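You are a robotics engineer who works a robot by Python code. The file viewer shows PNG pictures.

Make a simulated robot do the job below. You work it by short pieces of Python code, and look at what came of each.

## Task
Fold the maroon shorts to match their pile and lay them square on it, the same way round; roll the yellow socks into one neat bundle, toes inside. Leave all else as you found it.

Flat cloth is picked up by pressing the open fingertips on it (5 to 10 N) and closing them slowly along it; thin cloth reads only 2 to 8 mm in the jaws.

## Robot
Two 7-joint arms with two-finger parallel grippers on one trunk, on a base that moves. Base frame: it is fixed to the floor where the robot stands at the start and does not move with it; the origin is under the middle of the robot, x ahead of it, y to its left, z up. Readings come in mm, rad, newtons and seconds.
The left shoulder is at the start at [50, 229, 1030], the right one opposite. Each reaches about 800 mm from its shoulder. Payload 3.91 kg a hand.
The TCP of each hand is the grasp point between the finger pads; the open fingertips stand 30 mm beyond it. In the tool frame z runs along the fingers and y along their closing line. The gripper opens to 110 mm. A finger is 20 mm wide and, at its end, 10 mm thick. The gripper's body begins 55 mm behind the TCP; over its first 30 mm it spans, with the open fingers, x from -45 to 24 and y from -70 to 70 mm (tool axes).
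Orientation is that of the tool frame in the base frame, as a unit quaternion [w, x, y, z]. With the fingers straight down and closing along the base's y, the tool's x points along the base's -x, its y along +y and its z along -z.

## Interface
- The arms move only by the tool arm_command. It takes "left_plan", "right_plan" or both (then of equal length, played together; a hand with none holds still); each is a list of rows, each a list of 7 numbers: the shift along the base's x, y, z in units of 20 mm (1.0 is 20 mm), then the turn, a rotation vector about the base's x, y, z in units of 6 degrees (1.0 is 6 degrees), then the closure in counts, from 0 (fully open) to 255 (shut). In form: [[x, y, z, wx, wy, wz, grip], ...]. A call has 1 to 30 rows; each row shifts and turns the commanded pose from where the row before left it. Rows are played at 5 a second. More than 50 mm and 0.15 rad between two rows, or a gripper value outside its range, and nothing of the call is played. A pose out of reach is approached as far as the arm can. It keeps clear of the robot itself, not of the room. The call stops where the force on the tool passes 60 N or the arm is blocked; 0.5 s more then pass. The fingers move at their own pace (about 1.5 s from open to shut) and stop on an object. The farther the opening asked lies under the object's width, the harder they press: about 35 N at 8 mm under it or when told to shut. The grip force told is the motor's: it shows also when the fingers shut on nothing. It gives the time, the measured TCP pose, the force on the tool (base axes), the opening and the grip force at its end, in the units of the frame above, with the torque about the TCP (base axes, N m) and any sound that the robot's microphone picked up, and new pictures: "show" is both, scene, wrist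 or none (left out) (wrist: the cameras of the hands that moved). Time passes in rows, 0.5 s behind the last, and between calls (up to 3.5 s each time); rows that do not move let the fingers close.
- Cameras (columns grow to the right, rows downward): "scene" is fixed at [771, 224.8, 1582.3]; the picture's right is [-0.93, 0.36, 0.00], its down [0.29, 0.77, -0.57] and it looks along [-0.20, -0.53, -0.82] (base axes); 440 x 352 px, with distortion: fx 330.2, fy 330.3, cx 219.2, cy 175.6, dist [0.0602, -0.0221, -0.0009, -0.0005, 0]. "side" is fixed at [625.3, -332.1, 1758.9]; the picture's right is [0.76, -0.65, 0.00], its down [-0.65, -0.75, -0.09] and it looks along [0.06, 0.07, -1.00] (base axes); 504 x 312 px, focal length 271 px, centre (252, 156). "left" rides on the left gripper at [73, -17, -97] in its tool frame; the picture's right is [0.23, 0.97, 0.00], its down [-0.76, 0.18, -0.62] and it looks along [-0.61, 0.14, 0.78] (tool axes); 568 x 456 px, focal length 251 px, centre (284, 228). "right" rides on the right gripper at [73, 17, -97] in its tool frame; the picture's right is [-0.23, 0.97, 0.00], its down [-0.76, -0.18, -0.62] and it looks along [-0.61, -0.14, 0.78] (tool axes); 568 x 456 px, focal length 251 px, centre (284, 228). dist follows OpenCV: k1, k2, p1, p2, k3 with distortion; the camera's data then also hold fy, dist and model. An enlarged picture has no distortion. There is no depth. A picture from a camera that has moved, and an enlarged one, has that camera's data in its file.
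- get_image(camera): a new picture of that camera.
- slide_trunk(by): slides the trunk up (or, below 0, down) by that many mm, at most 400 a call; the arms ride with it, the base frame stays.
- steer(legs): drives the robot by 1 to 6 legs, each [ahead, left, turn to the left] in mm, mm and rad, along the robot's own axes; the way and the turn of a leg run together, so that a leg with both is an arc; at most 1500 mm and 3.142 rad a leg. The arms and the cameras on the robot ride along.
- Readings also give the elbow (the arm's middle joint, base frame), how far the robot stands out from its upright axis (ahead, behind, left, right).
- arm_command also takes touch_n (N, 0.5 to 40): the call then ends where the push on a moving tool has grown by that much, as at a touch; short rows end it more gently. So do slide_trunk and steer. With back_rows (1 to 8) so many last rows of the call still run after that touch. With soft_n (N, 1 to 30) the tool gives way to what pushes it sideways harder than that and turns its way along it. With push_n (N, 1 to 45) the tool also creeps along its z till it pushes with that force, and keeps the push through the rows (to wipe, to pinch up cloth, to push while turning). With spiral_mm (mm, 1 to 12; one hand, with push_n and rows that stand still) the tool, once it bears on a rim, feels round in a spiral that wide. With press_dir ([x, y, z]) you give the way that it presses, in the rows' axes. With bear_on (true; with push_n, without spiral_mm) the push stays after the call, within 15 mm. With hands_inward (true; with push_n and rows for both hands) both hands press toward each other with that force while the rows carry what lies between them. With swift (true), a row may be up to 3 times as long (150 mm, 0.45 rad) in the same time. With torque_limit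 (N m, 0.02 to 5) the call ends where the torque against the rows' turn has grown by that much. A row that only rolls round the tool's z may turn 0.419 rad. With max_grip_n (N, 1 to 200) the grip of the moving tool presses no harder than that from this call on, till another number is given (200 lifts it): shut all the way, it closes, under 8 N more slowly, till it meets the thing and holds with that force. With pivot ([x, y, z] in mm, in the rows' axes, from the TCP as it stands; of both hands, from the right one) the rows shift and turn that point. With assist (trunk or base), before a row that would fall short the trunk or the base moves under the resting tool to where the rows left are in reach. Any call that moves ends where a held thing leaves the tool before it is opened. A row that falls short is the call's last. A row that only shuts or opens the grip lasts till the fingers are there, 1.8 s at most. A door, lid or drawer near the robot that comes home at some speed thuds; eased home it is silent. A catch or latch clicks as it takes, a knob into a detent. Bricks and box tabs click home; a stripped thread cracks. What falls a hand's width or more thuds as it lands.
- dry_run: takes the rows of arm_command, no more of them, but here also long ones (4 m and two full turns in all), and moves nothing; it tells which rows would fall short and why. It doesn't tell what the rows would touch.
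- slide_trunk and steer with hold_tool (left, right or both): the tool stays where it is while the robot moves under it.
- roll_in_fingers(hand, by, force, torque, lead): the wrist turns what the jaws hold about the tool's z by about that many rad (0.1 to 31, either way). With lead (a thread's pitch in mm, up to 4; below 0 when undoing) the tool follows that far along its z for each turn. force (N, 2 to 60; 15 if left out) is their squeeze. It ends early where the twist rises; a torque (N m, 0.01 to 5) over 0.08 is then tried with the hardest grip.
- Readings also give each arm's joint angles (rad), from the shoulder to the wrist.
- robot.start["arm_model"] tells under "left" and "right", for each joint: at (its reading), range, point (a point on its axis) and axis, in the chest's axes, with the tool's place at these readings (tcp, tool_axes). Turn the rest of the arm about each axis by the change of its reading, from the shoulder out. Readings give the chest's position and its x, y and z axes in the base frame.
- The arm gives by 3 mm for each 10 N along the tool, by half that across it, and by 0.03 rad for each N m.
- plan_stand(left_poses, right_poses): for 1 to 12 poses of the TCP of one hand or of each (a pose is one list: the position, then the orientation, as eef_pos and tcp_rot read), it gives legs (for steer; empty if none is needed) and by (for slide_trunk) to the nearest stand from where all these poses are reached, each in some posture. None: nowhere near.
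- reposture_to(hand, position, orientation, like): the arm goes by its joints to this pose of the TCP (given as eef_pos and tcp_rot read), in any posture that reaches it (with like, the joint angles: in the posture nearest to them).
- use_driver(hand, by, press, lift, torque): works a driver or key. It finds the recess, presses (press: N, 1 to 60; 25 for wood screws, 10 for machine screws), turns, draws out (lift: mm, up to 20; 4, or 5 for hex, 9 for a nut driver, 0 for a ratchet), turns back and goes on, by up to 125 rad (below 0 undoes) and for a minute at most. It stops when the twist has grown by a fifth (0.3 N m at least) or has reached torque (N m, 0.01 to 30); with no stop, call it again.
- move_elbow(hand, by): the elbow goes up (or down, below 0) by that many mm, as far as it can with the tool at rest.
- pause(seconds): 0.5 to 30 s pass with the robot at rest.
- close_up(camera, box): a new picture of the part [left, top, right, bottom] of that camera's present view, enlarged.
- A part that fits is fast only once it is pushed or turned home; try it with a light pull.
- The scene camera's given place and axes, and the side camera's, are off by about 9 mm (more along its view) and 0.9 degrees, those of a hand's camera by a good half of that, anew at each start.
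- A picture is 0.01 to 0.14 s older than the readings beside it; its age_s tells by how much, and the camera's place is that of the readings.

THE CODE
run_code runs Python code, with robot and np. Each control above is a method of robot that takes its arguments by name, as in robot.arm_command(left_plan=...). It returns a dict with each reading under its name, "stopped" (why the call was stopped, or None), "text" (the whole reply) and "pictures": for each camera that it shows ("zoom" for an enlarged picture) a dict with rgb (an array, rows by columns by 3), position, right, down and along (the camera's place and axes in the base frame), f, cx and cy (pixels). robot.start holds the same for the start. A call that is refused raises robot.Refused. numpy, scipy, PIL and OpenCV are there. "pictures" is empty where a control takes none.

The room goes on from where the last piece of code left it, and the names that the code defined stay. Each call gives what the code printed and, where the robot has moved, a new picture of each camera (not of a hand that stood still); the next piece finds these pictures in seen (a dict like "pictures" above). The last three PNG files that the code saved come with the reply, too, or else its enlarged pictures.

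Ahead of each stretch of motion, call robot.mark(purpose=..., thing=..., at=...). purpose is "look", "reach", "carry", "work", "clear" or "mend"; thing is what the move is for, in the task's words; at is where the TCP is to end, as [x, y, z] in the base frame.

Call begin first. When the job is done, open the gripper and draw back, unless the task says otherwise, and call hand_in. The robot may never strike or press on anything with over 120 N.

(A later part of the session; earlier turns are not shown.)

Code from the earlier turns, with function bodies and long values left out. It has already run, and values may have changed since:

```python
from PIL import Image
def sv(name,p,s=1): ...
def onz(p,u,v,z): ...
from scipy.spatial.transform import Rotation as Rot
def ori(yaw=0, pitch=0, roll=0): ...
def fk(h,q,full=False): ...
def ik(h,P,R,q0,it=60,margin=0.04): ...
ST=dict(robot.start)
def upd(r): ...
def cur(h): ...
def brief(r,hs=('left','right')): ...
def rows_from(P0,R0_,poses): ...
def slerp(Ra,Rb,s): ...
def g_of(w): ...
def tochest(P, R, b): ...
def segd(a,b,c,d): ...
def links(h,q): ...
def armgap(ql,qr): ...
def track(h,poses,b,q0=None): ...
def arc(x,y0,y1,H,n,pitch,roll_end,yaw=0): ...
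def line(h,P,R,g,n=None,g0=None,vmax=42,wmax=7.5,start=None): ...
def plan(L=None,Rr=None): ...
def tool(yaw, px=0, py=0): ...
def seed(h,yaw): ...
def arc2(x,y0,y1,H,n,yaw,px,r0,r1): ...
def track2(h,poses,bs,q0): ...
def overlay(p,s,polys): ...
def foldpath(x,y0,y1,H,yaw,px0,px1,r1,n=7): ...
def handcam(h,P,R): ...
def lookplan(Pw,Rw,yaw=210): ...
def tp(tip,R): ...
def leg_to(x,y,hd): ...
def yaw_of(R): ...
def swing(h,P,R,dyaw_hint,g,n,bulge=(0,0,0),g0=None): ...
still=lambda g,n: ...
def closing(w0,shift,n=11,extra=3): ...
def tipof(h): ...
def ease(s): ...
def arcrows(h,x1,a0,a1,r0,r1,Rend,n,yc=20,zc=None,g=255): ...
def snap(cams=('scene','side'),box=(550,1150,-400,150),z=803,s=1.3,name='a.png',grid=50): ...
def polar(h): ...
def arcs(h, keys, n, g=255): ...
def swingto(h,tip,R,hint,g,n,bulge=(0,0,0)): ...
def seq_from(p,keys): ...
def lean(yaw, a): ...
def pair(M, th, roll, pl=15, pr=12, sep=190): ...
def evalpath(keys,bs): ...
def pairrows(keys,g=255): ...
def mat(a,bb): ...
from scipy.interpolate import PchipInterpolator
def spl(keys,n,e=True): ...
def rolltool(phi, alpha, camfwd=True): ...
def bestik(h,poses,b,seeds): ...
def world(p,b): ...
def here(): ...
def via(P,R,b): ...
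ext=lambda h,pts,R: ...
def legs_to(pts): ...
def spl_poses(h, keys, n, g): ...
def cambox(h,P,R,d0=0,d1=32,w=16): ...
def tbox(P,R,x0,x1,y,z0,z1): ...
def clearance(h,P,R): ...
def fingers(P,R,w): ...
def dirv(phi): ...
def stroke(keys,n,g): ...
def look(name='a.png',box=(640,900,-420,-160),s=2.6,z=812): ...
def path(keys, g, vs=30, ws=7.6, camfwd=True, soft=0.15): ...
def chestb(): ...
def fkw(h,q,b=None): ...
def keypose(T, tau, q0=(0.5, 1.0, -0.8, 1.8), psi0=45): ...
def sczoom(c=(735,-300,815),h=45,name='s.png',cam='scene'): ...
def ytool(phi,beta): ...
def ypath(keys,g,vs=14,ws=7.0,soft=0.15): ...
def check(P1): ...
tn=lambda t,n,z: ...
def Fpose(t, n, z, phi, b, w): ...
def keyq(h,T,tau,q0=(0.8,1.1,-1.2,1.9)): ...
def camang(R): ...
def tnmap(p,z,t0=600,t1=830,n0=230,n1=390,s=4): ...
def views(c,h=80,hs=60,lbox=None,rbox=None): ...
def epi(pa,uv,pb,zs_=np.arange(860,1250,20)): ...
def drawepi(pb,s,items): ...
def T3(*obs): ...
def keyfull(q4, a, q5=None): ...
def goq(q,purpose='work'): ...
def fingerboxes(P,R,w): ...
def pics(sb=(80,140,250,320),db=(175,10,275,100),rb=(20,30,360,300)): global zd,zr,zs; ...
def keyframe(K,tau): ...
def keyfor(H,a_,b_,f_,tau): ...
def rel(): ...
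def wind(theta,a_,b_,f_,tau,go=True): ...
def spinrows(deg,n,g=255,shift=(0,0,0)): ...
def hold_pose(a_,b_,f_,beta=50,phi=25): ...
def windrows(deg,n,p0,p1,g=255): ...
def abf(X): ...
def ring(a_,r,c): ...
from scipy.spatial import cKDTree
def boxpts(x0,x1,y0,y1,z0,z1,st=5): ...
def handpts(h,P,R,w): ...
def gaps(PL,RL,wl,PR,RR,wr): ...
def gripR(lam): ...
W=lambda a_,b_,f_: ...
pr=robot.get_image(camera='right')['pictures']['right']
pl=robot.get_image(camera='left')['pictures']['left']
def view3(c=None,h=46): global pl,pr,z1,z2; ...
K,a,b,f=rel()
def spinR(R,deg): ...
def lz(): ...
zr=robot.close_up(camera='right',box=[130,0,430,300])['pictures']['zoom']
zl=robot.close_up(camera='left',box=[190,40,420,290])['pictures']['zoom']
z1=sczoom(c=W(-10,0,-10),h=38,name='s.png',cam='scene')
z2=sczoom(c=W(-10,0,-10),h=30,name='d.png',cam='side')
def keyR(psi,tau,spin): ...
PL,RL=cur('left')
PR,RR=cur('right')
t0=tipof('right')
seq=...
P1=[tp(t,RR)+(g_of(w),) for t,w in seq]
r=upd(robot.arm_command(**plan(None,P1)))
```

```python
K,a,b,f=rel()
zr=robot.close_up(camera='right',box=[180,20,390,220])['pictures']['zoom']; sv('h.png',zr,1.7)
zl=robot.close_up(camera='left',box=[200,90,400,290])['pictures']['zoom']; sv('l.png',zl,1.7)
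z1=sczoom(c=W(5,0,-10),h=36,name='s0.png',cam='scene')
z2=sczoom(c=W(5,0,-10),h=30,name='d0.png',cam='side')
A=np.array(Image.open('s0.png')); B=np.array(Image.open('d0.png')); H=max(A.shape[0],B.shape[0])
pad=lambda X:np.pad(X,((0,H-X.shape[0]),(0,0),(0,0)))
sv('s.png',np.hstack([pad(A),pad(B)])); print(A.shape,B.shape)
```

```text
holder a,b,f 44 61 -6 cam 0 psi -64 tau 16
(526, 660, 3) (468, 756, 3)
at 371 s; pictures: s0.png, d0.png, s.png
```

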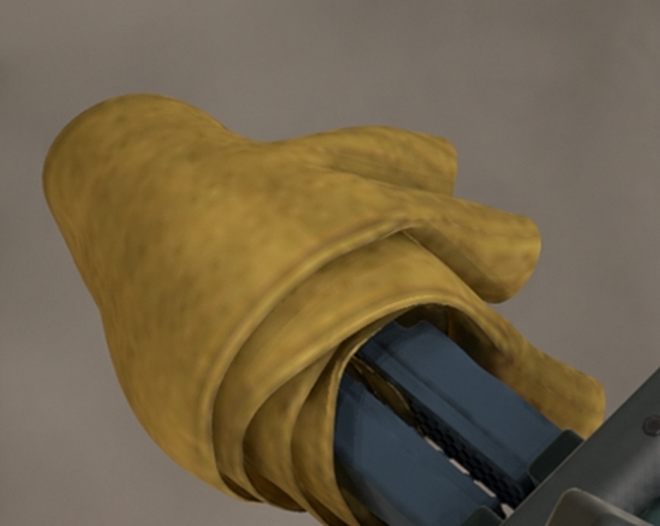

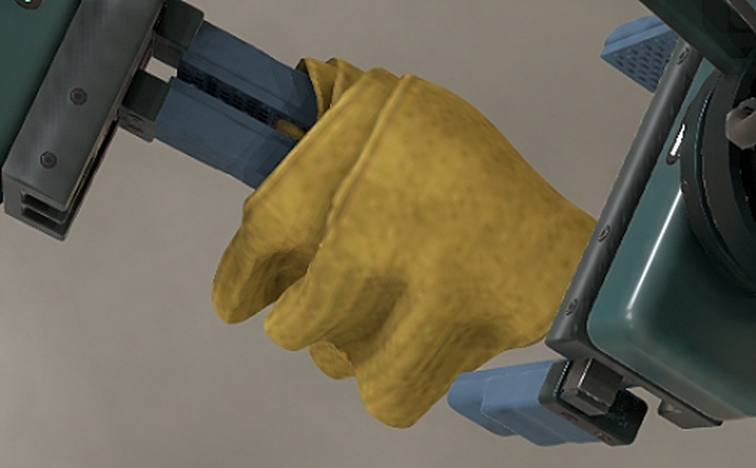

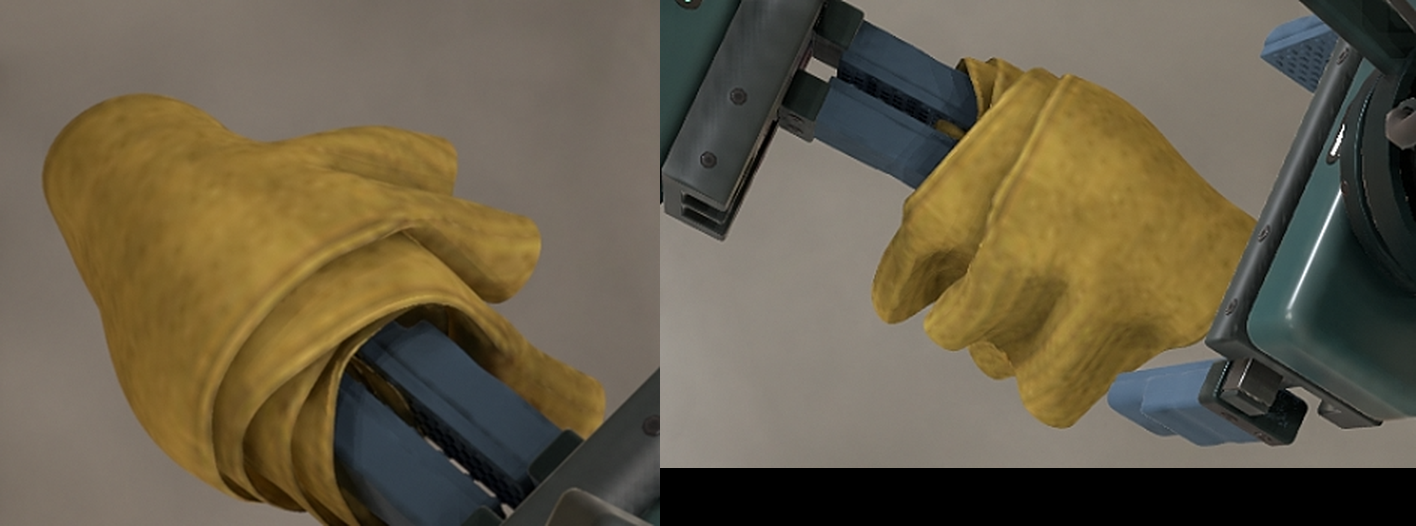

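```python
def axesov(p,s):
    polys=[([W(x,0,0) for x in(-60,70)],(255,0,0))]
    for x in(-40,-20,0,20,40,60):
        polys.append(([W(x,25*np.cos(t),25*np.sin(t)) for t in np.linspace(0,2*np.pi,40)],(0,255,255) if x else (255,0,255)))
    return overlay(p,s,polys)
sv('h.png',np.hstack([axesov(zr,1.5),axesov(zl,1.5)]))
sv('s.png',np.hstack([pad(axesov(z1,1.5)),pad(axesov(z2,1.5))]))
```

```text
at 371 s; pictures: h.png, s.png
```

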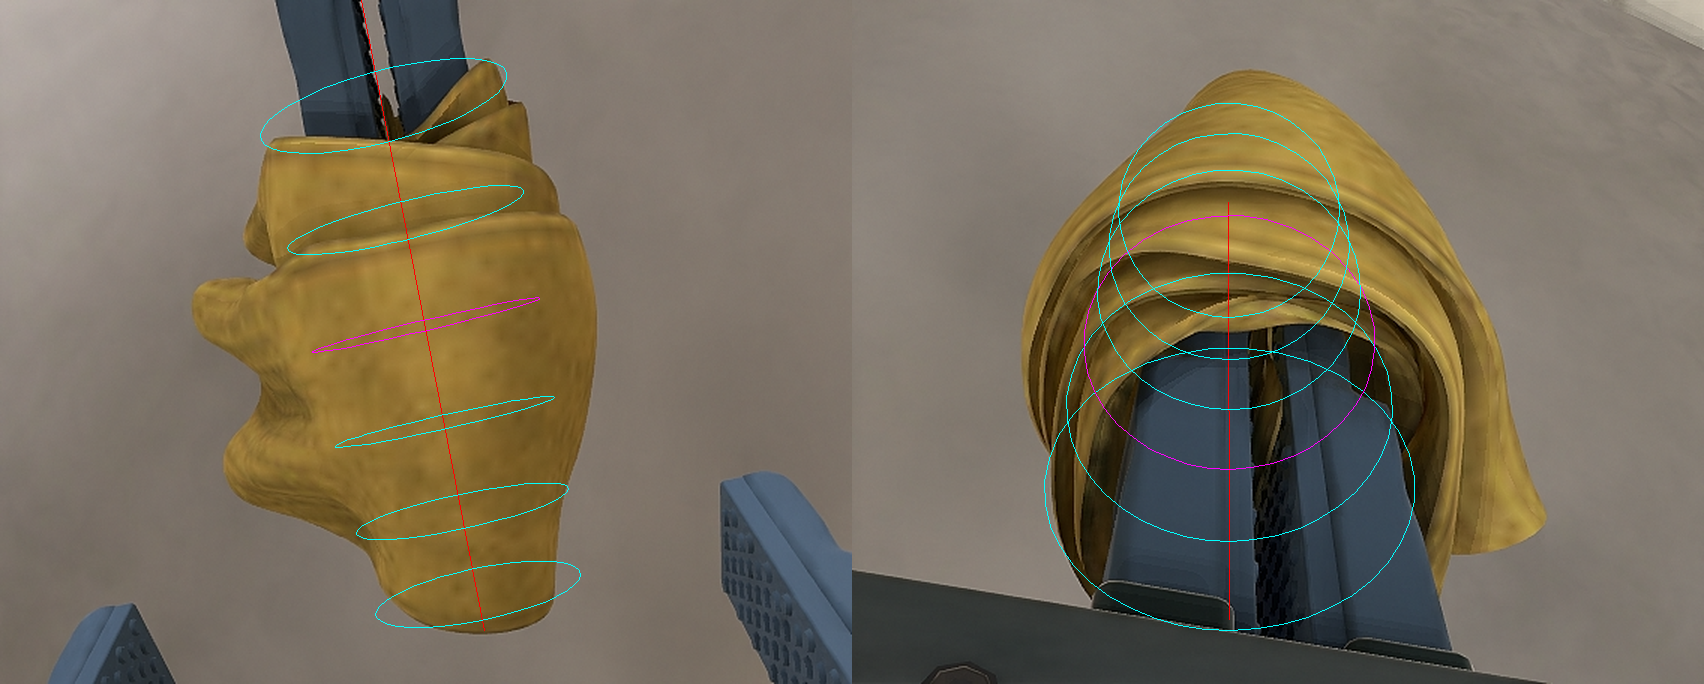

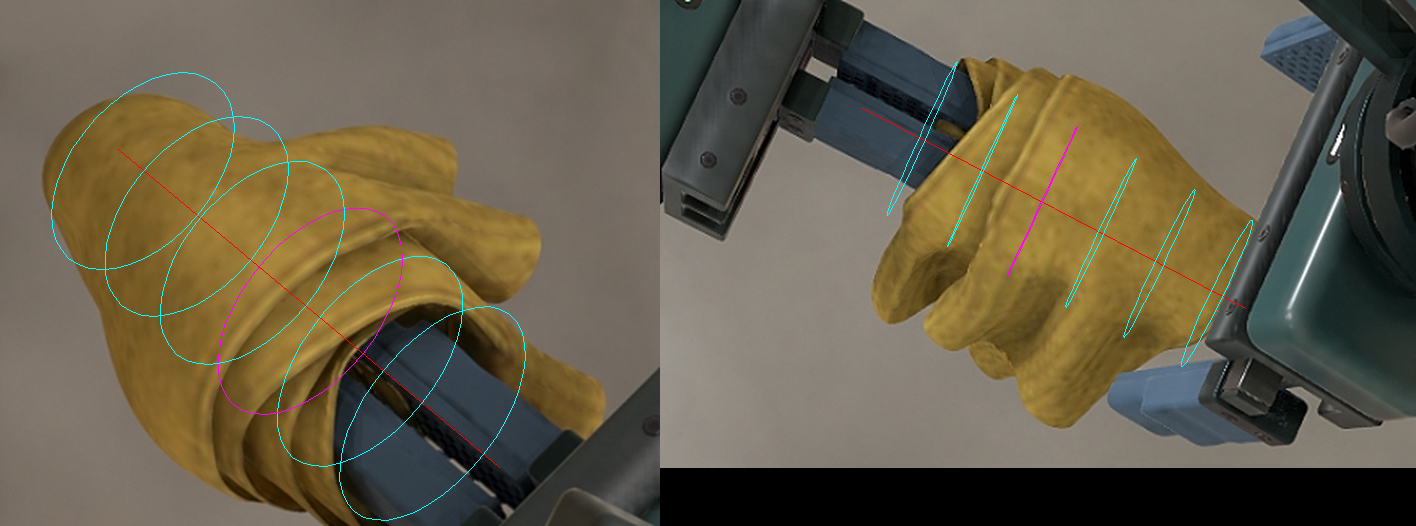

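```python
for nm,obs in dict(top_near=[(zr,1.5,195,305),(zl,1.5,693,520),(z1,1.5,535,235),(z2,1.5,280,340)],top_far=[(zr,1.5,228,465),(z1,1.5,455,148),(z2,1.5,400,425)],
   low_near=[(zr,1.5,248,240),(z1,1.5,603,392),(z2,1.5,225,320)],fartop=[(zr,1.5,500,630),(zl,1.5,395,72),(z1,1.5,62,125)],
   nearfront=[(zr,1.5,490,62),(z2,1.5,302,62)]).items():
    X,e=T3(*obs); print(nm,X,abf(X),e)
```

```text
top_near [698. -38. 965.] [-15. -11. -52.] [0.9, 7.1, 5.1, 5.1]
top_far [710. -72. 940.] [ 27. -25. -56.] [6.4, 2.0, 8.1]
low_near [694.  -9. 928.] [-31. -54. -43.] [2.7, 1.7, 2.3]
fartop [787. -89. 983.] [62. 29.  6.] [1.4, 3.2, 4.5]
nearfront [ 758.    7. 1000.] [-38.  18.  22.] [0.2, 0.2]
at 371 s; pictures: none, as the robot has not moved
```

```python
def kpath(keys,g,n,soft=0.3):
    Kk=np.array(keys,float); seg=np.maximum(np.linalg.norm(np.diff(Kk[:,:3],axis=0),axis=1)/12,np.linalg.norm(np.diff(Kk[:,3:],axis=0),axis=1)/7)
    d=np.r_[0,np.cumsum(seg+1e-3)]; F=PchipInterpolator(d,Kk)
    ks=[F(d[-1]*((1-soft)*i/n+soft*(1-np.cos(np.pi*i/n))/2)) for i in range(1,n+1)]
    return [tp(k[:3],keyR(*k[3:]))+(g,) for k in ks]
def lin(h,tip1,R1,w0,w1,n,soft=0.4):
    P0,R0=cur(h); t0=tipof(h); rv=Rot.from_matrix(R1@R0.T).as_rotvec(); out=[]
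    for i in range(1,n+1):
        s=(1-soft)*i/n+soft*(1-np.cos(np.pi*i/n))/2
        out.append(tp(t0+(np.array(tip1)-t0)*s,Rot.from_rotvec(rv*s).as_matrix()@R0)+(g_of(w0+(w1-w0)*s),))
    return out
n=16
L=kpath([list(tipof('left'))+[-64.5,16,0],[795,-10,945,-64.5,21,-105]],255,n)
PR,RR=cur('right')
Rr=lin('right',(778,-152,915),RR,100,18,n)
ws_=[110*(1-p[2]/255) for p in Rr]
print([gaps(l[0],l[1],4,p[0],p[1],w)[:2] for l,p,w in zip(L,Rr,ws_)])
print([round(clearance('left',p[0],p[1])) for p in L])
print(max(np.linalg.norm(x[3:6])*6 for x in plan(L,None)['left_plan']))
print(robot.dry_run(**plan(L,Rr))['text'])
qs,es=track2('left',[p[:2] for p in L],[chestb()]*n,np.array(ST['left_joint angles'])); print(np.round(qs[-1],2),es.max().round(2))
check(Rr)
# distance of the right fingers to the roll's axis
for l,p,w in list(zip(L,Rr,ws_))[::3]:
    ax=np.array([l[0]+l[1][:,2]*(30+s) for s in range(-40,65,10)]); print(round(cKDTree(ax).query(handpts('right',p[0],p[1],w)[0])[0].min()),end=' ')
```

```text
[(69, 124), (66, 123), (65, 123), (65, 124), (65, 126), (68, 130), (72, 134), (76, 134), (81, 135), (87, 135), (94, 136), (100, 138), (107, 141), (112, 143), (118, 144), (122, 145)]
[145, 139, 132, 125, 119, 114, 110, 107, 105, 105, 106, 109, 112, 110, 108, 107]
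7.675096781416542
every row is in reach
[ 0.97  0.87 -1.16  1.84  1.72 -0.47  0.74] 0.23
clear [262, 257, 251, 244, 237, 230, 222, 214, 206, 199, 191, 184, 178, 172, 167, 162]
every row is in reach
[ 1.64  0.57 -1.81  1.31 -0.89  1.28 -1.44] 0.12 elbow y -439
69 53 43 44 62 81
at 371 s; pictures: scene, side
```

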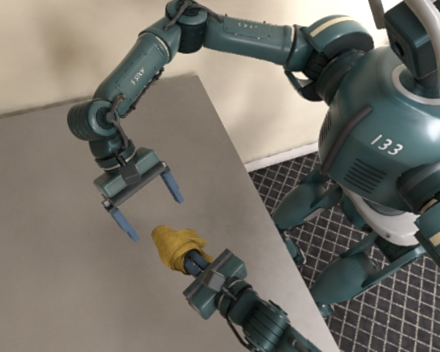

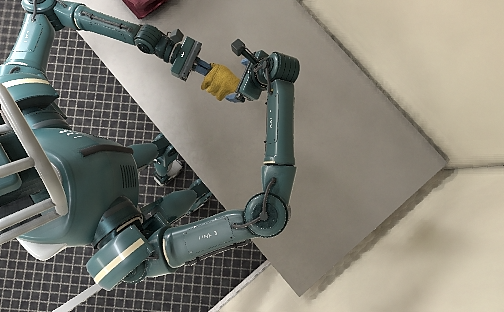

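```python
t0=tipof('right'); t1=np.array((778,-152,915.)); Rr=[]
for i in range(1,n+1):
    s=i/n; sh=1-(1-s)**2.2; sv_=(1-np.cos(np.pi*s**1.3))/2
    Rr.append(tp([t0[0]+(t1[0]-t0[0])*sh,t0[1]+(t1[1]-t0[1])*sh,t0[2]+(t1[2]-t0[2])*sv_],RR)+(g_of(100-82*s),))
ws_=[110*(1-p[2]/255) for p in Rr]
ds=[]
for l,p,w in zip(L,Rr,ws_):
    ax=np.array([l[0]+l[1][:,2]*(30+s) for s in range(-40,65,10)]); ds.append(round(cKDTree(ax).query(handpts('right',p[0],p[1],w)[0])[0].min()))
print(ds)
assert min(ds)>55
robot.mark(purpose='carry',thing='yellow socks',at=[float(v) for v in L[-1][0]])
r=upd(robot.arm_command(**plan(L,Rr))); brief(r)
K,a,b,f=rel(); view3(W(5,0,-25),h=50)
```

```text
[72, 71, 71, 71, 71, 69, 67, 64, 62, 61, 62, 65, 69, 73, 77, 81]
t 374.4 stopped: None base [270.0, -62.3, 0.003] chest [271.6, -60.2, 1136.5]
left p [782.8, 16.6, 954.9] tip [794.8  -8.7 944.1] z [ 0.4  -0.84 -0.36] y [ 0.08  0.42 -0.9 ] F [0.1, 0.3, -0.7] w 3.9 gf 17.7 q [0.948, 0.869, -1.131, 1.841, 1.71, -0.482, 0.74]
right p [783.8, -165.6, 941.2] tip [ 777.  -151.3  915.7] z [-0.23  0.48 -0.85] y [0.9  0.43 0.  ] F [0.1, -0.3, -0.2] w 28.5 gf 0.1 q [1.648, 0.572, -1.806, 1.321, -0.897, 1.272, -1.422]
left joints allow a turn about the tool's z of: [3.665, -3.142] | right joints allow a turn about the tool's z of: [4.712, -1.571] | stops so far: 1
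holder a,b,f 123 17 -77 cam 105 psi -65 tau 21
at 375 s; pictures: scene, right, left, side, s.png, d.png, h.png
```

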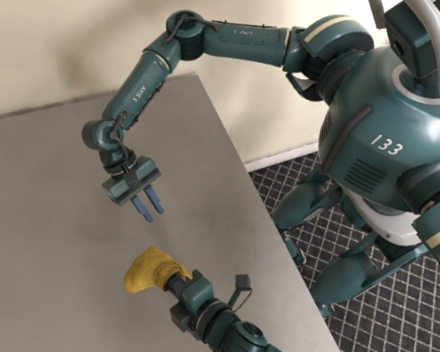

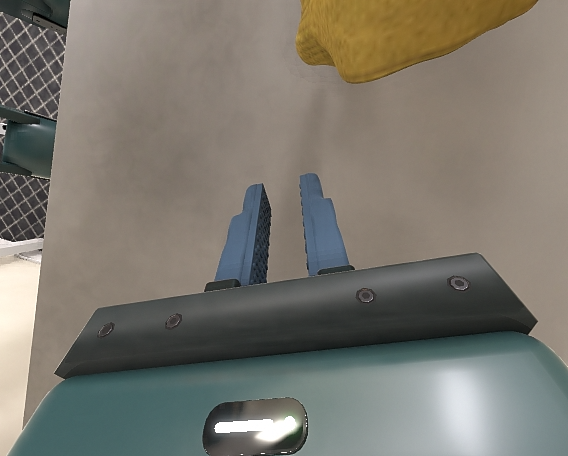

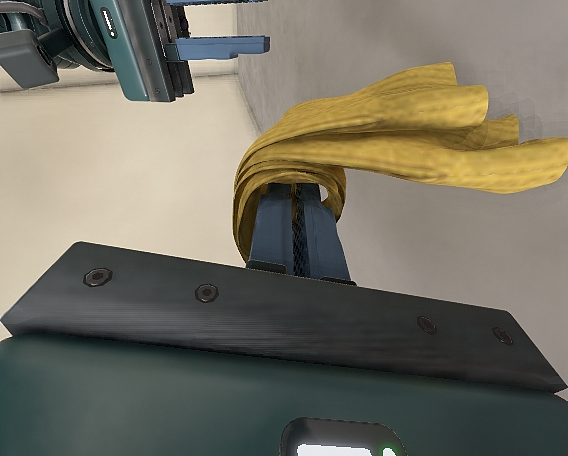

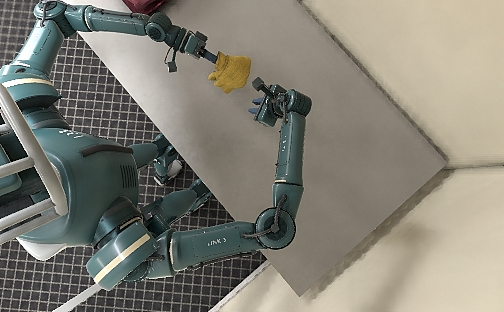

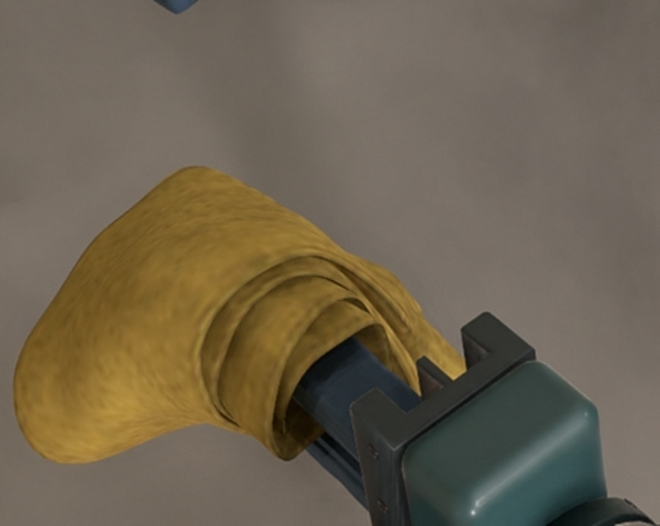

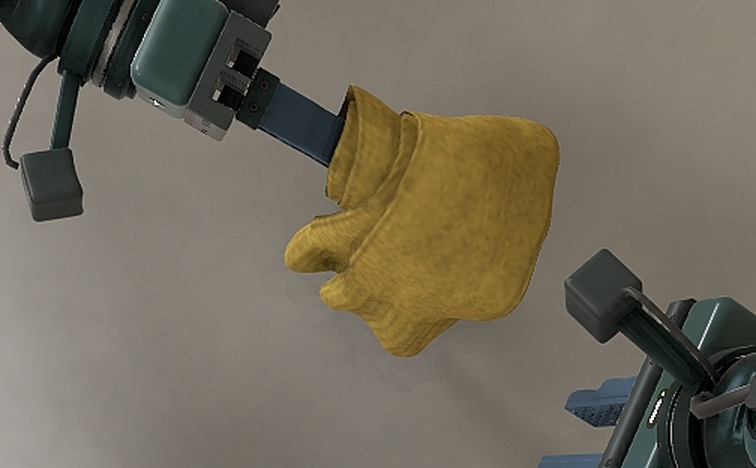

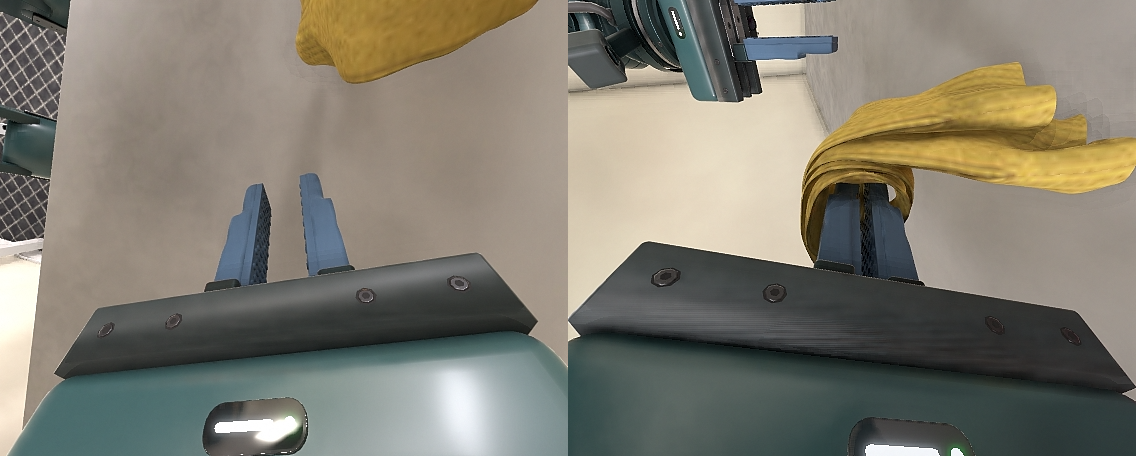

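```python
for nm,obs in dict(low_near=[(pl,1,566,150),(z2,1.5,290,258)],top_near=[(pl,1,487,100),(z2,1.5,325,298)],top_far=[(pl,1,452,66),(z2,1.5,402,355),(pr,1,300,45)],
   heel=[(z1,1.5,28,440),(z2,1.5,552,130)],farback=[(z1,1.5,195,168),(z2,1.5,508,315),(pr,1,350,80)],nearfront=[(z1,1.5,287,457),(z2,1.5,352,87)]).items():
    X,e=T3(*obs); print(nm,X,abf(X),e)
def axesov(p,s,rad=25):
    polys=[([W(x,0,0) for x in(-60,70)],(255,0,0))]
    for x in(-40,-20,0,20,40,60):
        polys.append(([W(x,rad*np.cos(t),rad*np.sin(t)) for t in np.linspace(0,2*np.pi,40)],(0,255,255) if x else (255,0,255)))
    return overlay(p,s,polys)
zl=robot.close_up(camera='left',box=[200,20,568,300])['pictures']['zoom']; sv('l.png',zl,2.0)
sv('s.png',np.hstack([pad(axesov(z1,1.5)),pad(axesov(z2,1.5))]))
```

```text
low_near [744.  37. 839.] [ -21. -121.  -26.] [4.6, 4.6]
top_near [743.   1. 856.] [  3. -93. -43.] [3.8, 3.8]
top_far [753. -39. 840.] [ 46. -94. -51.] [5.5, 7.8, 5.1]
heel [882. -21. 901.] [ 61. -23.  73.] [3.8, 3.8]
farback [802. -83. 912.] [ 77.  -5. -26.] [5.7, 1.2, 6.2]
nearfront [805.  33. 967.] [-39.   9.  27.] [2.8, 2.8]
at 375 s; pictures: l.png, s.png
```

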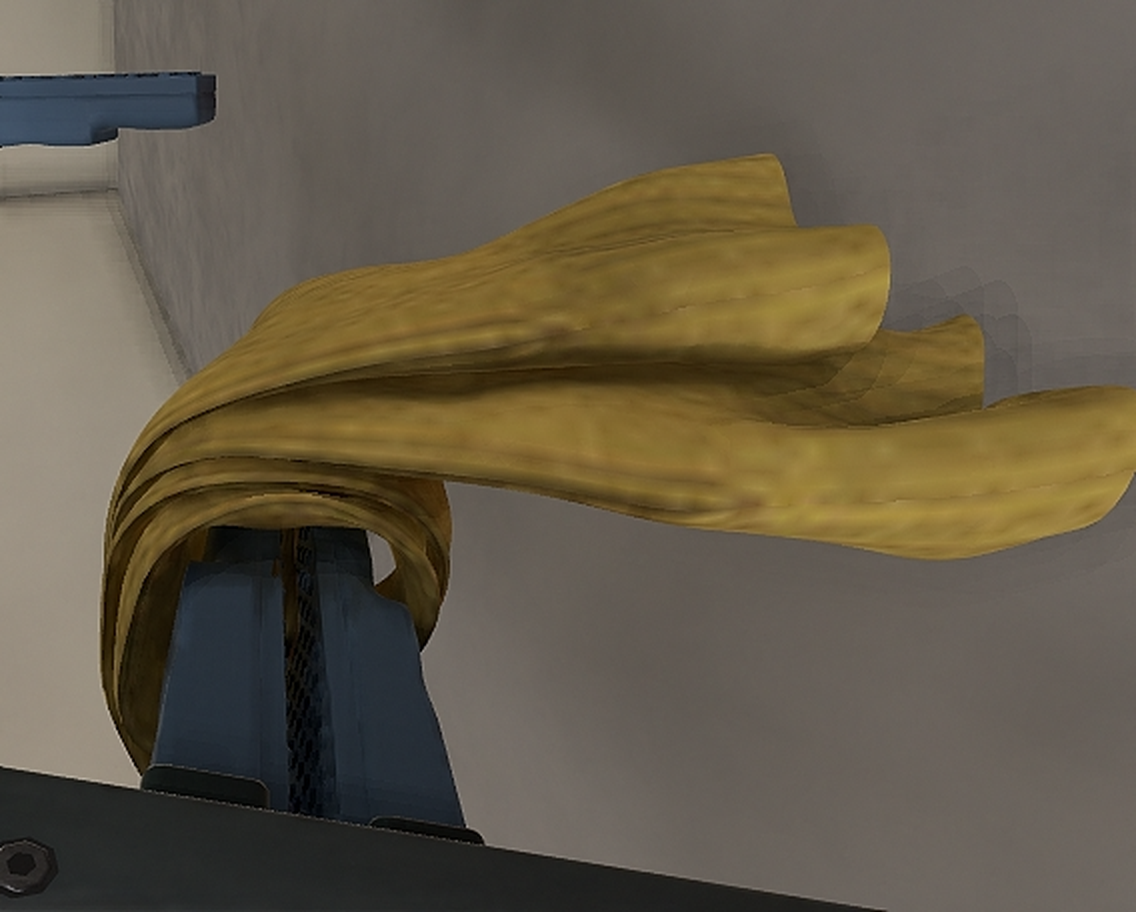

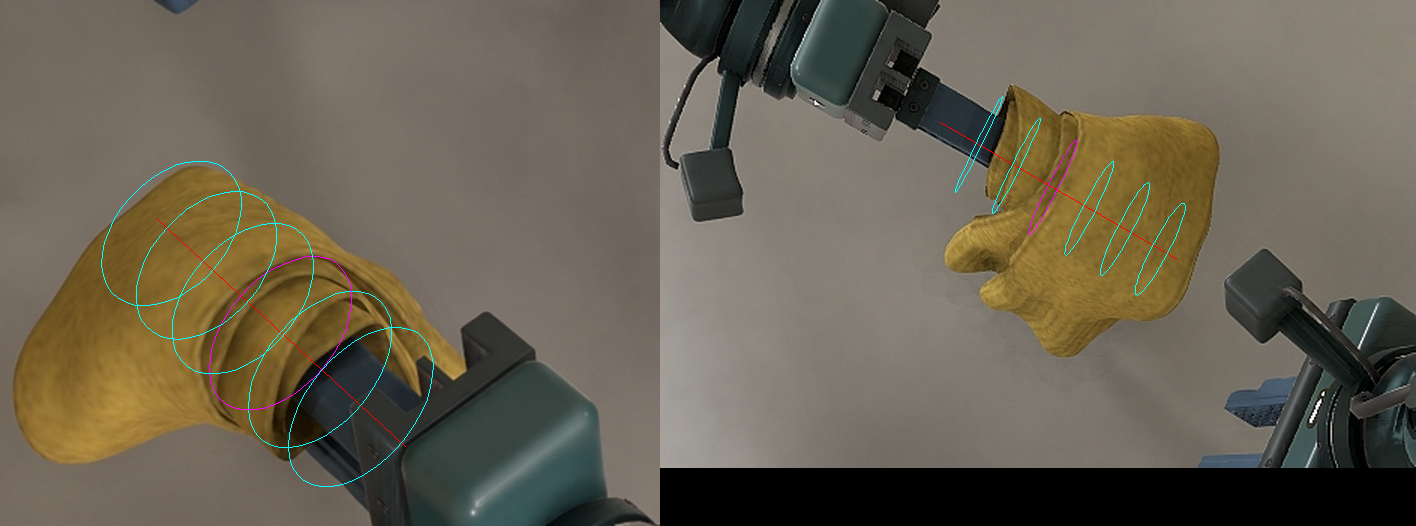

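```python
K1=tipof('left').copy(); ah=np.array([np.cos(np.radians(-64.5)),np.sin(np.radians(-64.5)),0]); fh=np.array([-ah[1],ah[0],0])
def S(z,spin,back,side,tau): 
    p=K1-back*fh-side*ah; return [p[0],p[1],z,-64.5,tau,spin]
L=kpath([S(944,-105,0,0,21),S(912,-105,8,0,21),S(893,-103,38,8,21),S(878,-95,72,18,21),S(864,-78,92,26,22)],255,17,soft=0.15)
PR,RR=cur('right')
print([round(clearance('left',p[0],p[1])) for p in L]); print([gaps(l[0],l[1],4,PR,RR,18)[:2] for l in L][::4])
print(robot.dry_run(**plan(L,None))['text'])
qs,es=track2('left',[p[:2] for p in L],[chestb()]*len(L),np.array(ST['left_joint angles'])); print(np.round(qs[-1],2),es.max().round(2),fkw('left',qs[-1])[2].round())
robot.mark(purpose='carry',thing='yellow socks',at=[float(v) for v in L[-1][0]])
r=upd(robot.arm_command(**plan(L,None))); brief(r)
K,a,b,f=rel(); view3(W(10,-15,15),h=44)
```

```text
[97, 90, 82, 76, 70, 65, 61, 57, 53, 50, 47, 44, 42, 39, 35, 29, 24]
[(120, 148), (115, 158), (120, 169), (129, 184), (141, 194)]
every row is in reach
[ 0.64  0.93 -1.15  2.06  1.22 -0.32  1.48] 0.25 [446. 407. 981.]
t 378.6 stopped: None base [269.9, -62.3, 0.003] chest [273.0, -59.7, 1136.0]
left p [689.0, 0.6, 876.8] tip [701.1 -24.5 865.6] z [ 0.4  -0.84 -0.37] y [-0.35  0.24 -0.91] F [0.2, -0.8, -0.3] w 3.9 gf 18.0 q [0.635, 0.932, -1.141, 2.068, 1.19, -0.323, 1.52]
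right p [783.8, -165.5, 941.2] tip [ 777.  -151.1  915.8] z [-0.23  0.48 -0.85] y [0.9  0.43 0.01] F [0.3, -0.4, 1.2] w 17.9 gf 0.1 q [1.648, 0.571, -1.806, 1.321, -0.899, 1.271, -1.422]
left joints allow a turn about the tool's z of: [6.283, -2.094] | stops so far: 1
holder a,b,f 118 101 14 cam 78 psi -64 tau 22
at 380 s; pictures: scene, left, side, s.png, d.png, h.png
```

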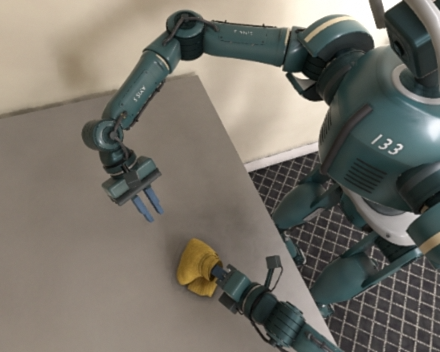

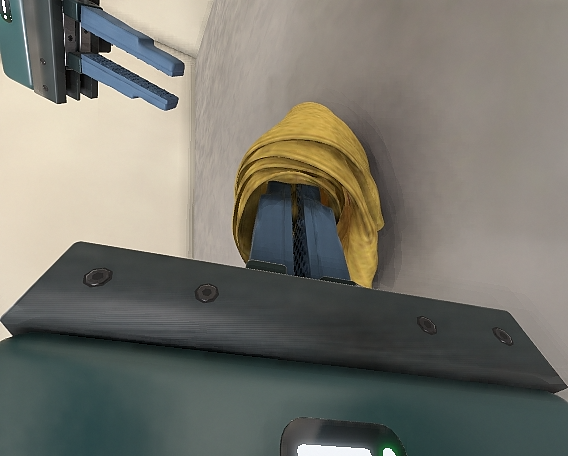

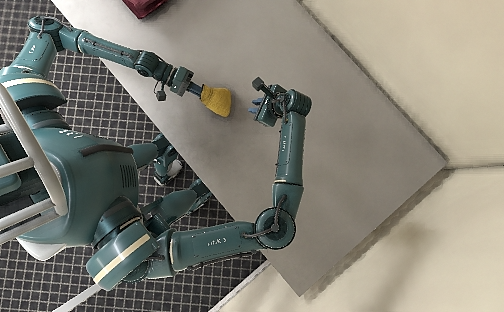

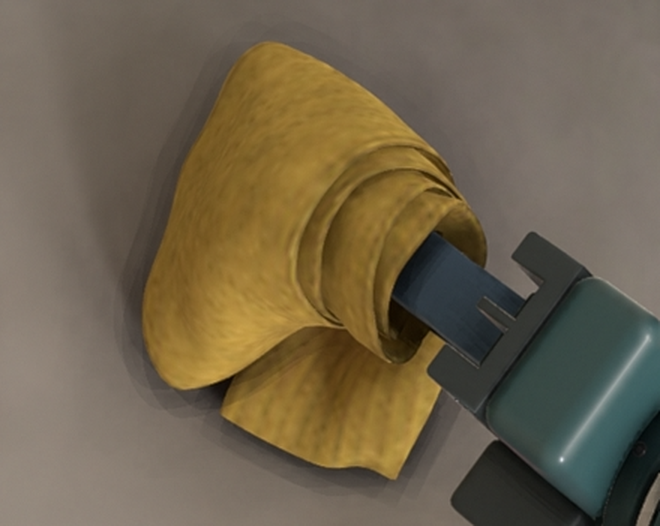

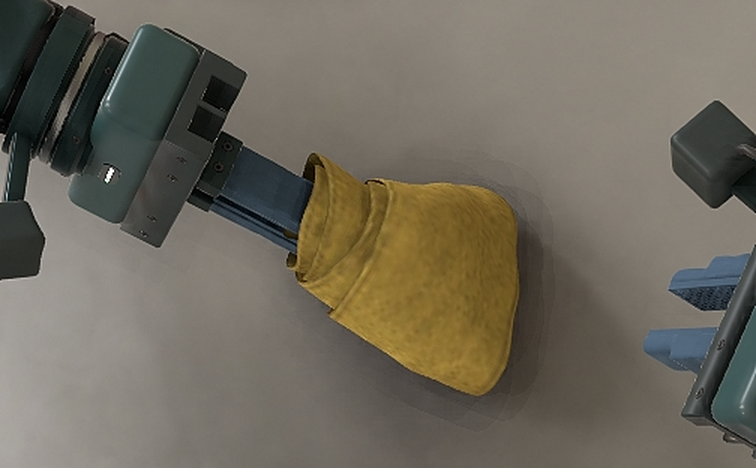

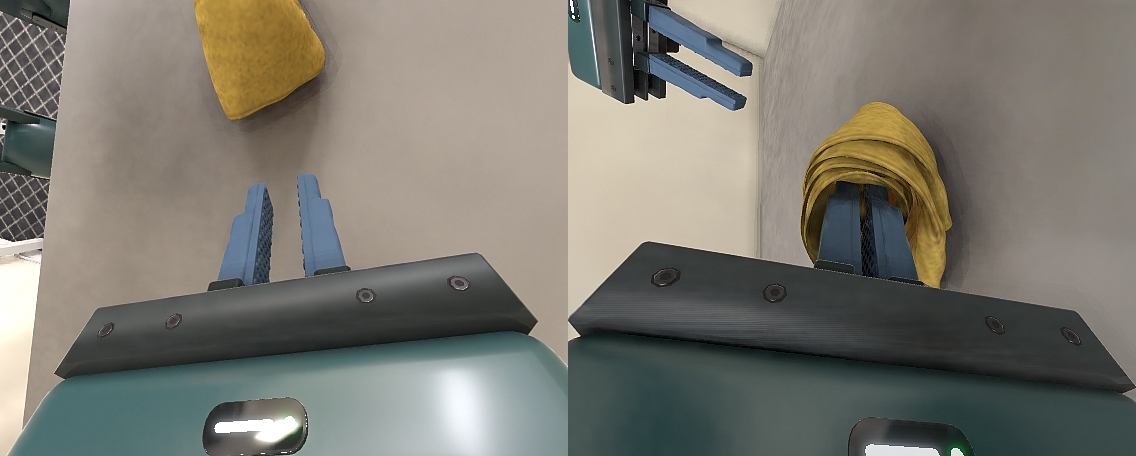

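```python
def hf(X): d=np.array(X)-tipof('left'); return np.round([d@ah,d@fh,X[2]-800])
for nm,(u,v) in dict(cuff_near=(397,478),cuff_mid=(330,466),cuff_far=(222,415),cuff_side=(440,390)).items():
    print(nm,hf(onz(z1,u/1.5,v/1.5,805)))
for nm,obs in dict(heel=[(z1,1.5,152,355),(z2,1.5,508,197),(pr,1,324,60)],farback=[(z1,1.5,268,43),(z2,1.5,482,393),(pr,1,234,119)],nearfront=[(z1,1.5,398,362),(z2,1.5,314,153)]).items():
    X,e=T3(*obs); print(nm,X,hf(X),e)
zl=robot.close_up(camera='left',box=[200,80,420,300])['pictures']['zoom']; sv('l.png',zl,1.8)
zr=robot.close_up(camera='right',box=[170,0,350,140])['pictures']['zoom']; sv('h.png',zr,1.5)
```

```text
cuff_near [-44.  39.   5.]
cuff_mid [-26.  50.   5.]
cuff_far [ 9. 62.  5.]
cuff_side [-35.  10.   5.]
heel [775. -30. 815.] [37. 64. 15.] [2.2, 5.1, 4.9]
farback [ 708. -103.  836.] [ 74. -28.  36.] [3.4, 3.4, 1.9]
nearfront [713.  20. 882.] [-35.  30.  82.] [1.9, 1.9]
at 380 s; pictures: l.png, h.png
```

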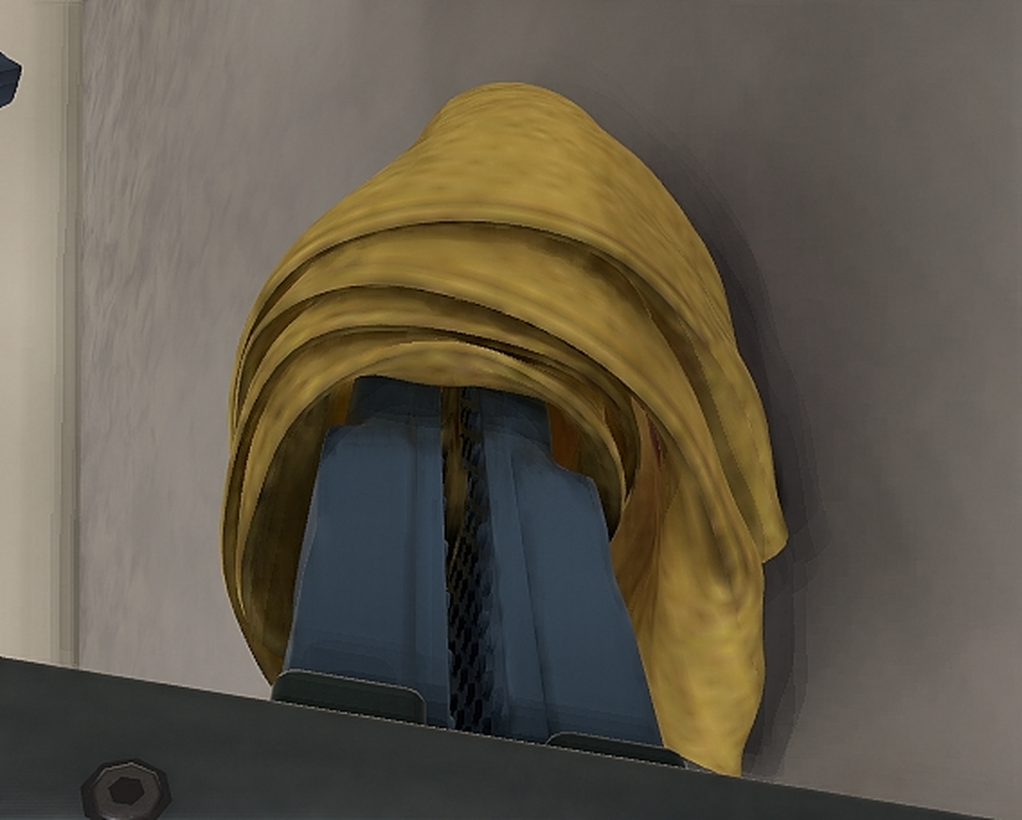

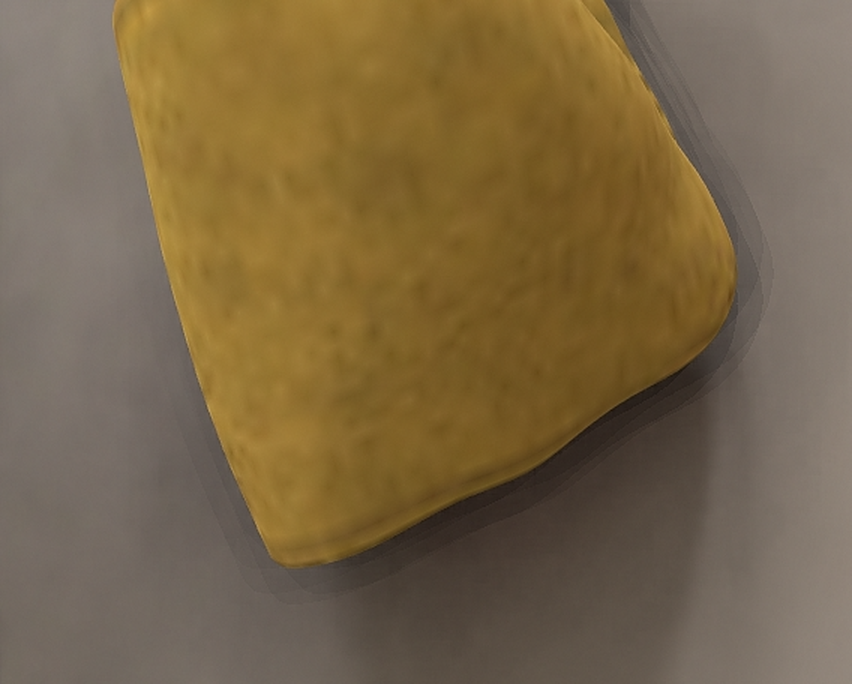

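```python
K2=tipof('left').copy()
def S2(z,spin,fwd,tau,side=0): 
    p=K2+fwd*fh-side*ah; return [p[0],p[1],z,-64.5,tau,spin]
n=14
L=kpath([S2(K2[2],-78,0,22),S2(859,-55,4,22),S2(847,-28,8,21),S2(835,-6,10,19),S2(830,0,10,18)],255,n,soft=0.2)
Kend=L[-1][0]+30*L[-1][1][:,2]
def leanR(lean):
    l=np.radians(lean); up=np.array([0,0,1.]); z=-np.cos(l)*up-np.sin(l)*ah; x=-np.cos(l)*ah+np.sin(l)*up; return np.c_[x,np.cross(z,x),z]
for lean in (12,17,22,27):
    pp=tp(np.r_[(Kend+26*ah+5*fh)[:2],815],leanR(lean)); print(lean,gaps(L[-1][0],L[-1][1],14,pp[0],pp[1],10)[:2])
Rp=leanR(20)
Rr=lin('right',np.r_[(Kend+55*ah+8*fh)[:2],885],Rp,18,10,n)
print([round(clearance('left',p[0],p[1])) for p in L]); print([gaps(l[0],l[1],4,p[0],p[1],18)[:2] for l,p in zip(L,Rr)][::3])
print(robot.dry_run(**plan(L,Rr))['text'])
qs,es=track2('left',[p[:2] for p in L],[chestb()]*len(L),np.array(ST['left_joint angles'])); print(np.round(qs[-1],2),es.max().round(2),fkw('left',qs[-1])[2].round())
check(Rr)
```

```text
12 (17, 23)
17 (19, 33)
22 (19, 44)
27 (20, 57)
[22, 19, 17, 14, 13, 11, 10, 10, 10, 11, 12, 13, 14, 13]
[(135, 189), (116, 169), (95, 138), (76, 102), (65, 90)]
every row is in reach
[ 0.42  0.84 -0.97  1.93  1.61 -0.32  2.29] 0.24 [421. 390. 941.]
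clear [163, 162, 161, 160, 159, 158, 157, 156, 154, 153, 152, 151, 150, 149]
every row is in reach
[ 1.72  0.36 -1.92  1.48 -1.09  1.1  -1.06] 0.19 elbow y -439
at 380 s; pictures: scene, side
```

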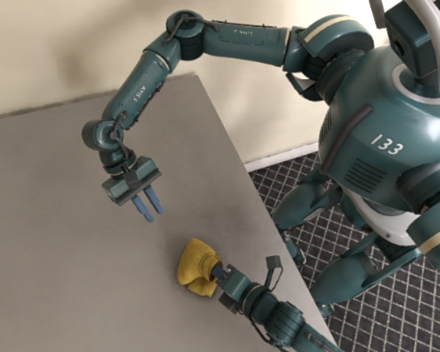

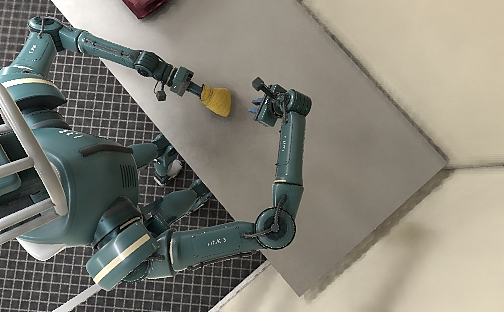

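```python
robot.mark(purpose='work',thing='yellow socks',at=[float(v) for v in L[-1][0]])
r=upd(robot.arm_command(**plan(L,Rr))); brief(r); print(r['left_elbow'])
K,a,b,f=rel(); view3(W(10,0,15),h=42)
```

```text
t 383.0 stopped: None base [270.0, -62.3, 0.003] chest [272.2, -59.0, 1135.4]
left p [697.2, 5.5, 838.4] tip [709.6 -20.2 829.1] z [ 0.41 -0.86 -0.31] y [-0.9  -0.43 -0.  ] F [-0.7, 0.8, 1.2] w 3.8 gf 17.6 q [0.426, 0.845, -0.974, 1.927, 1.606, -0.312, 2.302]
right p [746.8, -77.4, 912.3] tip [742.3 -68.1 884.1] z [-0.15  0.31 -0.94] y [ 0.9   0.43 -0.  ] F [0.0, 0.1, -0.5] w 11.2 gf 0.0 q [1.721, 0.351, -1.93, 1.463, -1.068, 1.1, -1.077]
left joints allow a turn about the tool's z of: [5.236, -1.745] | right joints allow a turn about the tool's z of: [4.538, -1.92] | stops so far: 1
[419.8, 388.1, 943.2]
holder a,b,f 38 70 9 cam 0 psi -64 tau 18
at 383 s; pictures: scene, right, left, side, s.png, d.png, h.png
```

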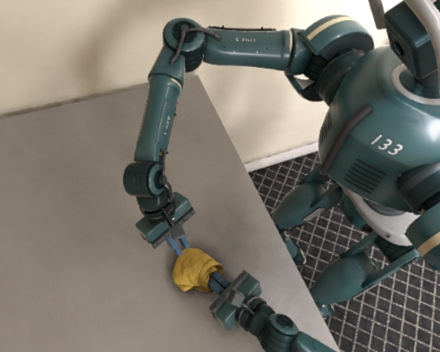

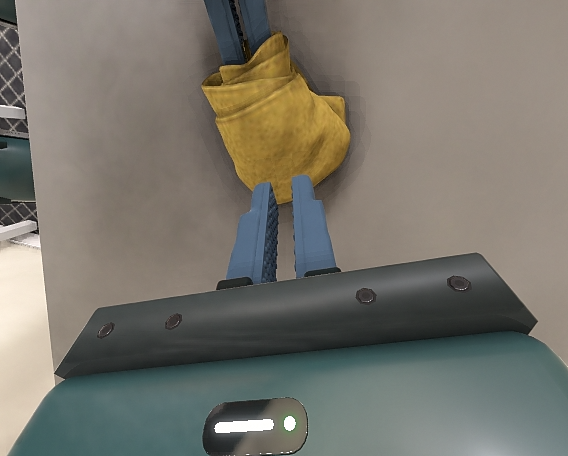

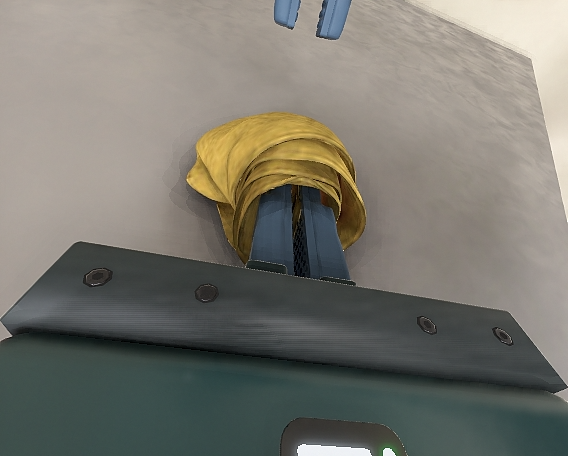

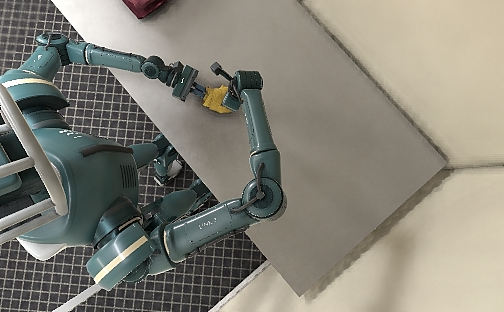

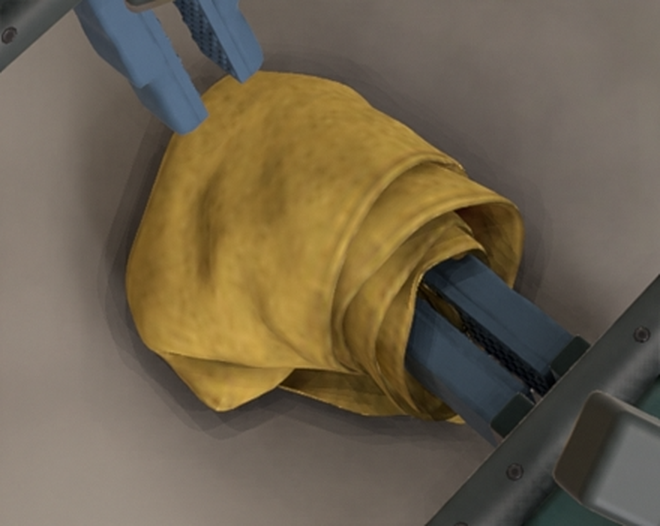

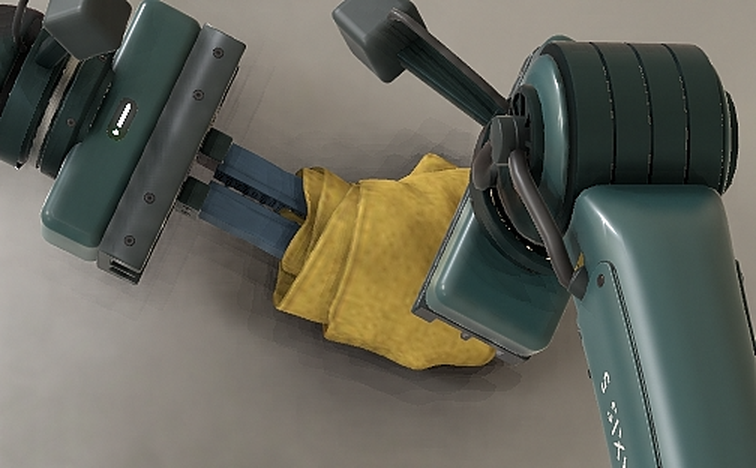

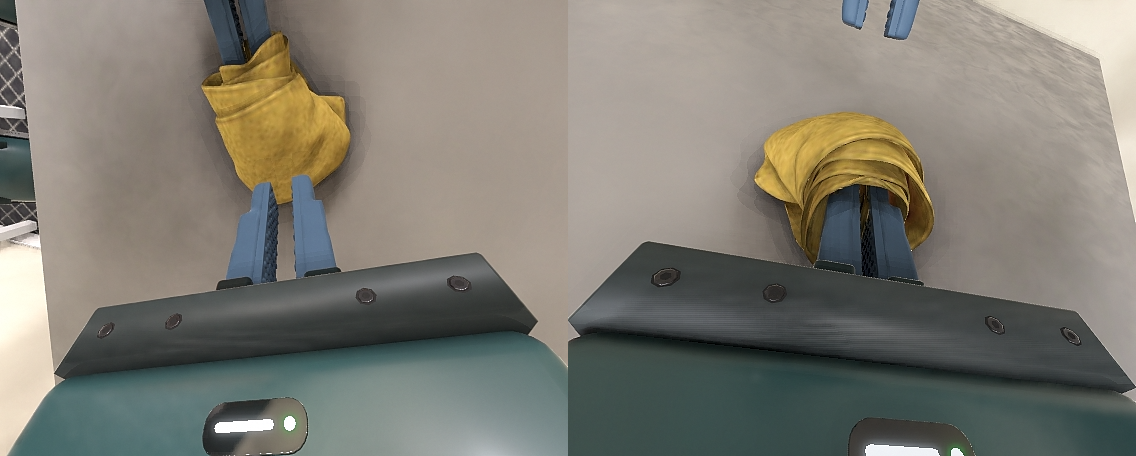

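```python
K,a,b,f=rel(); print(tipof('left'),tipof('right'),ST['left_gripper_width'],ST['right_gripper_width'])
zr=robot.close_up(camera='right',box=[160,10,390,220])['pictures']['zoom']
zl=robot.close_up(camera='left',box=[170,90,390,290])['pictures']['zoom']; sv('l.png',zl,1.7)
z1=sczoom(c=W(10,0,10),h=36,name='s.png',cam='scene')
def gridov(p,s,z):
    Kh=np.r_[tipof('left')[:2],z]; polys=[]
    for h in range(-40,81,20): polys.append(([Kh+h*ah+q*fh for q in(-40,80)],(255,0,255) if h==0 else (0,255,255)))
    for q in range(-40,81,20): polys.append(([Kh+h*ah+q*fh for h in(-40,80)],(255,0,0) if q==0 else (0,255,255)))
    return overlay(p,s,polys)
sv('h.png',gridov(zr,1.8,825))
sv('s.png',np.hstack([np.array(Image.open('s.png')),gridov(z1,1.5,825)]))
```

```text
holder a,b,f 38 70 9 cam 0 psi -64 tau 18
[709.56 -20.22 829.14] [742.25 -68.11 884.14] 3.8 11.2
at 383 s; pictures: l.png, h.png, s.png
```

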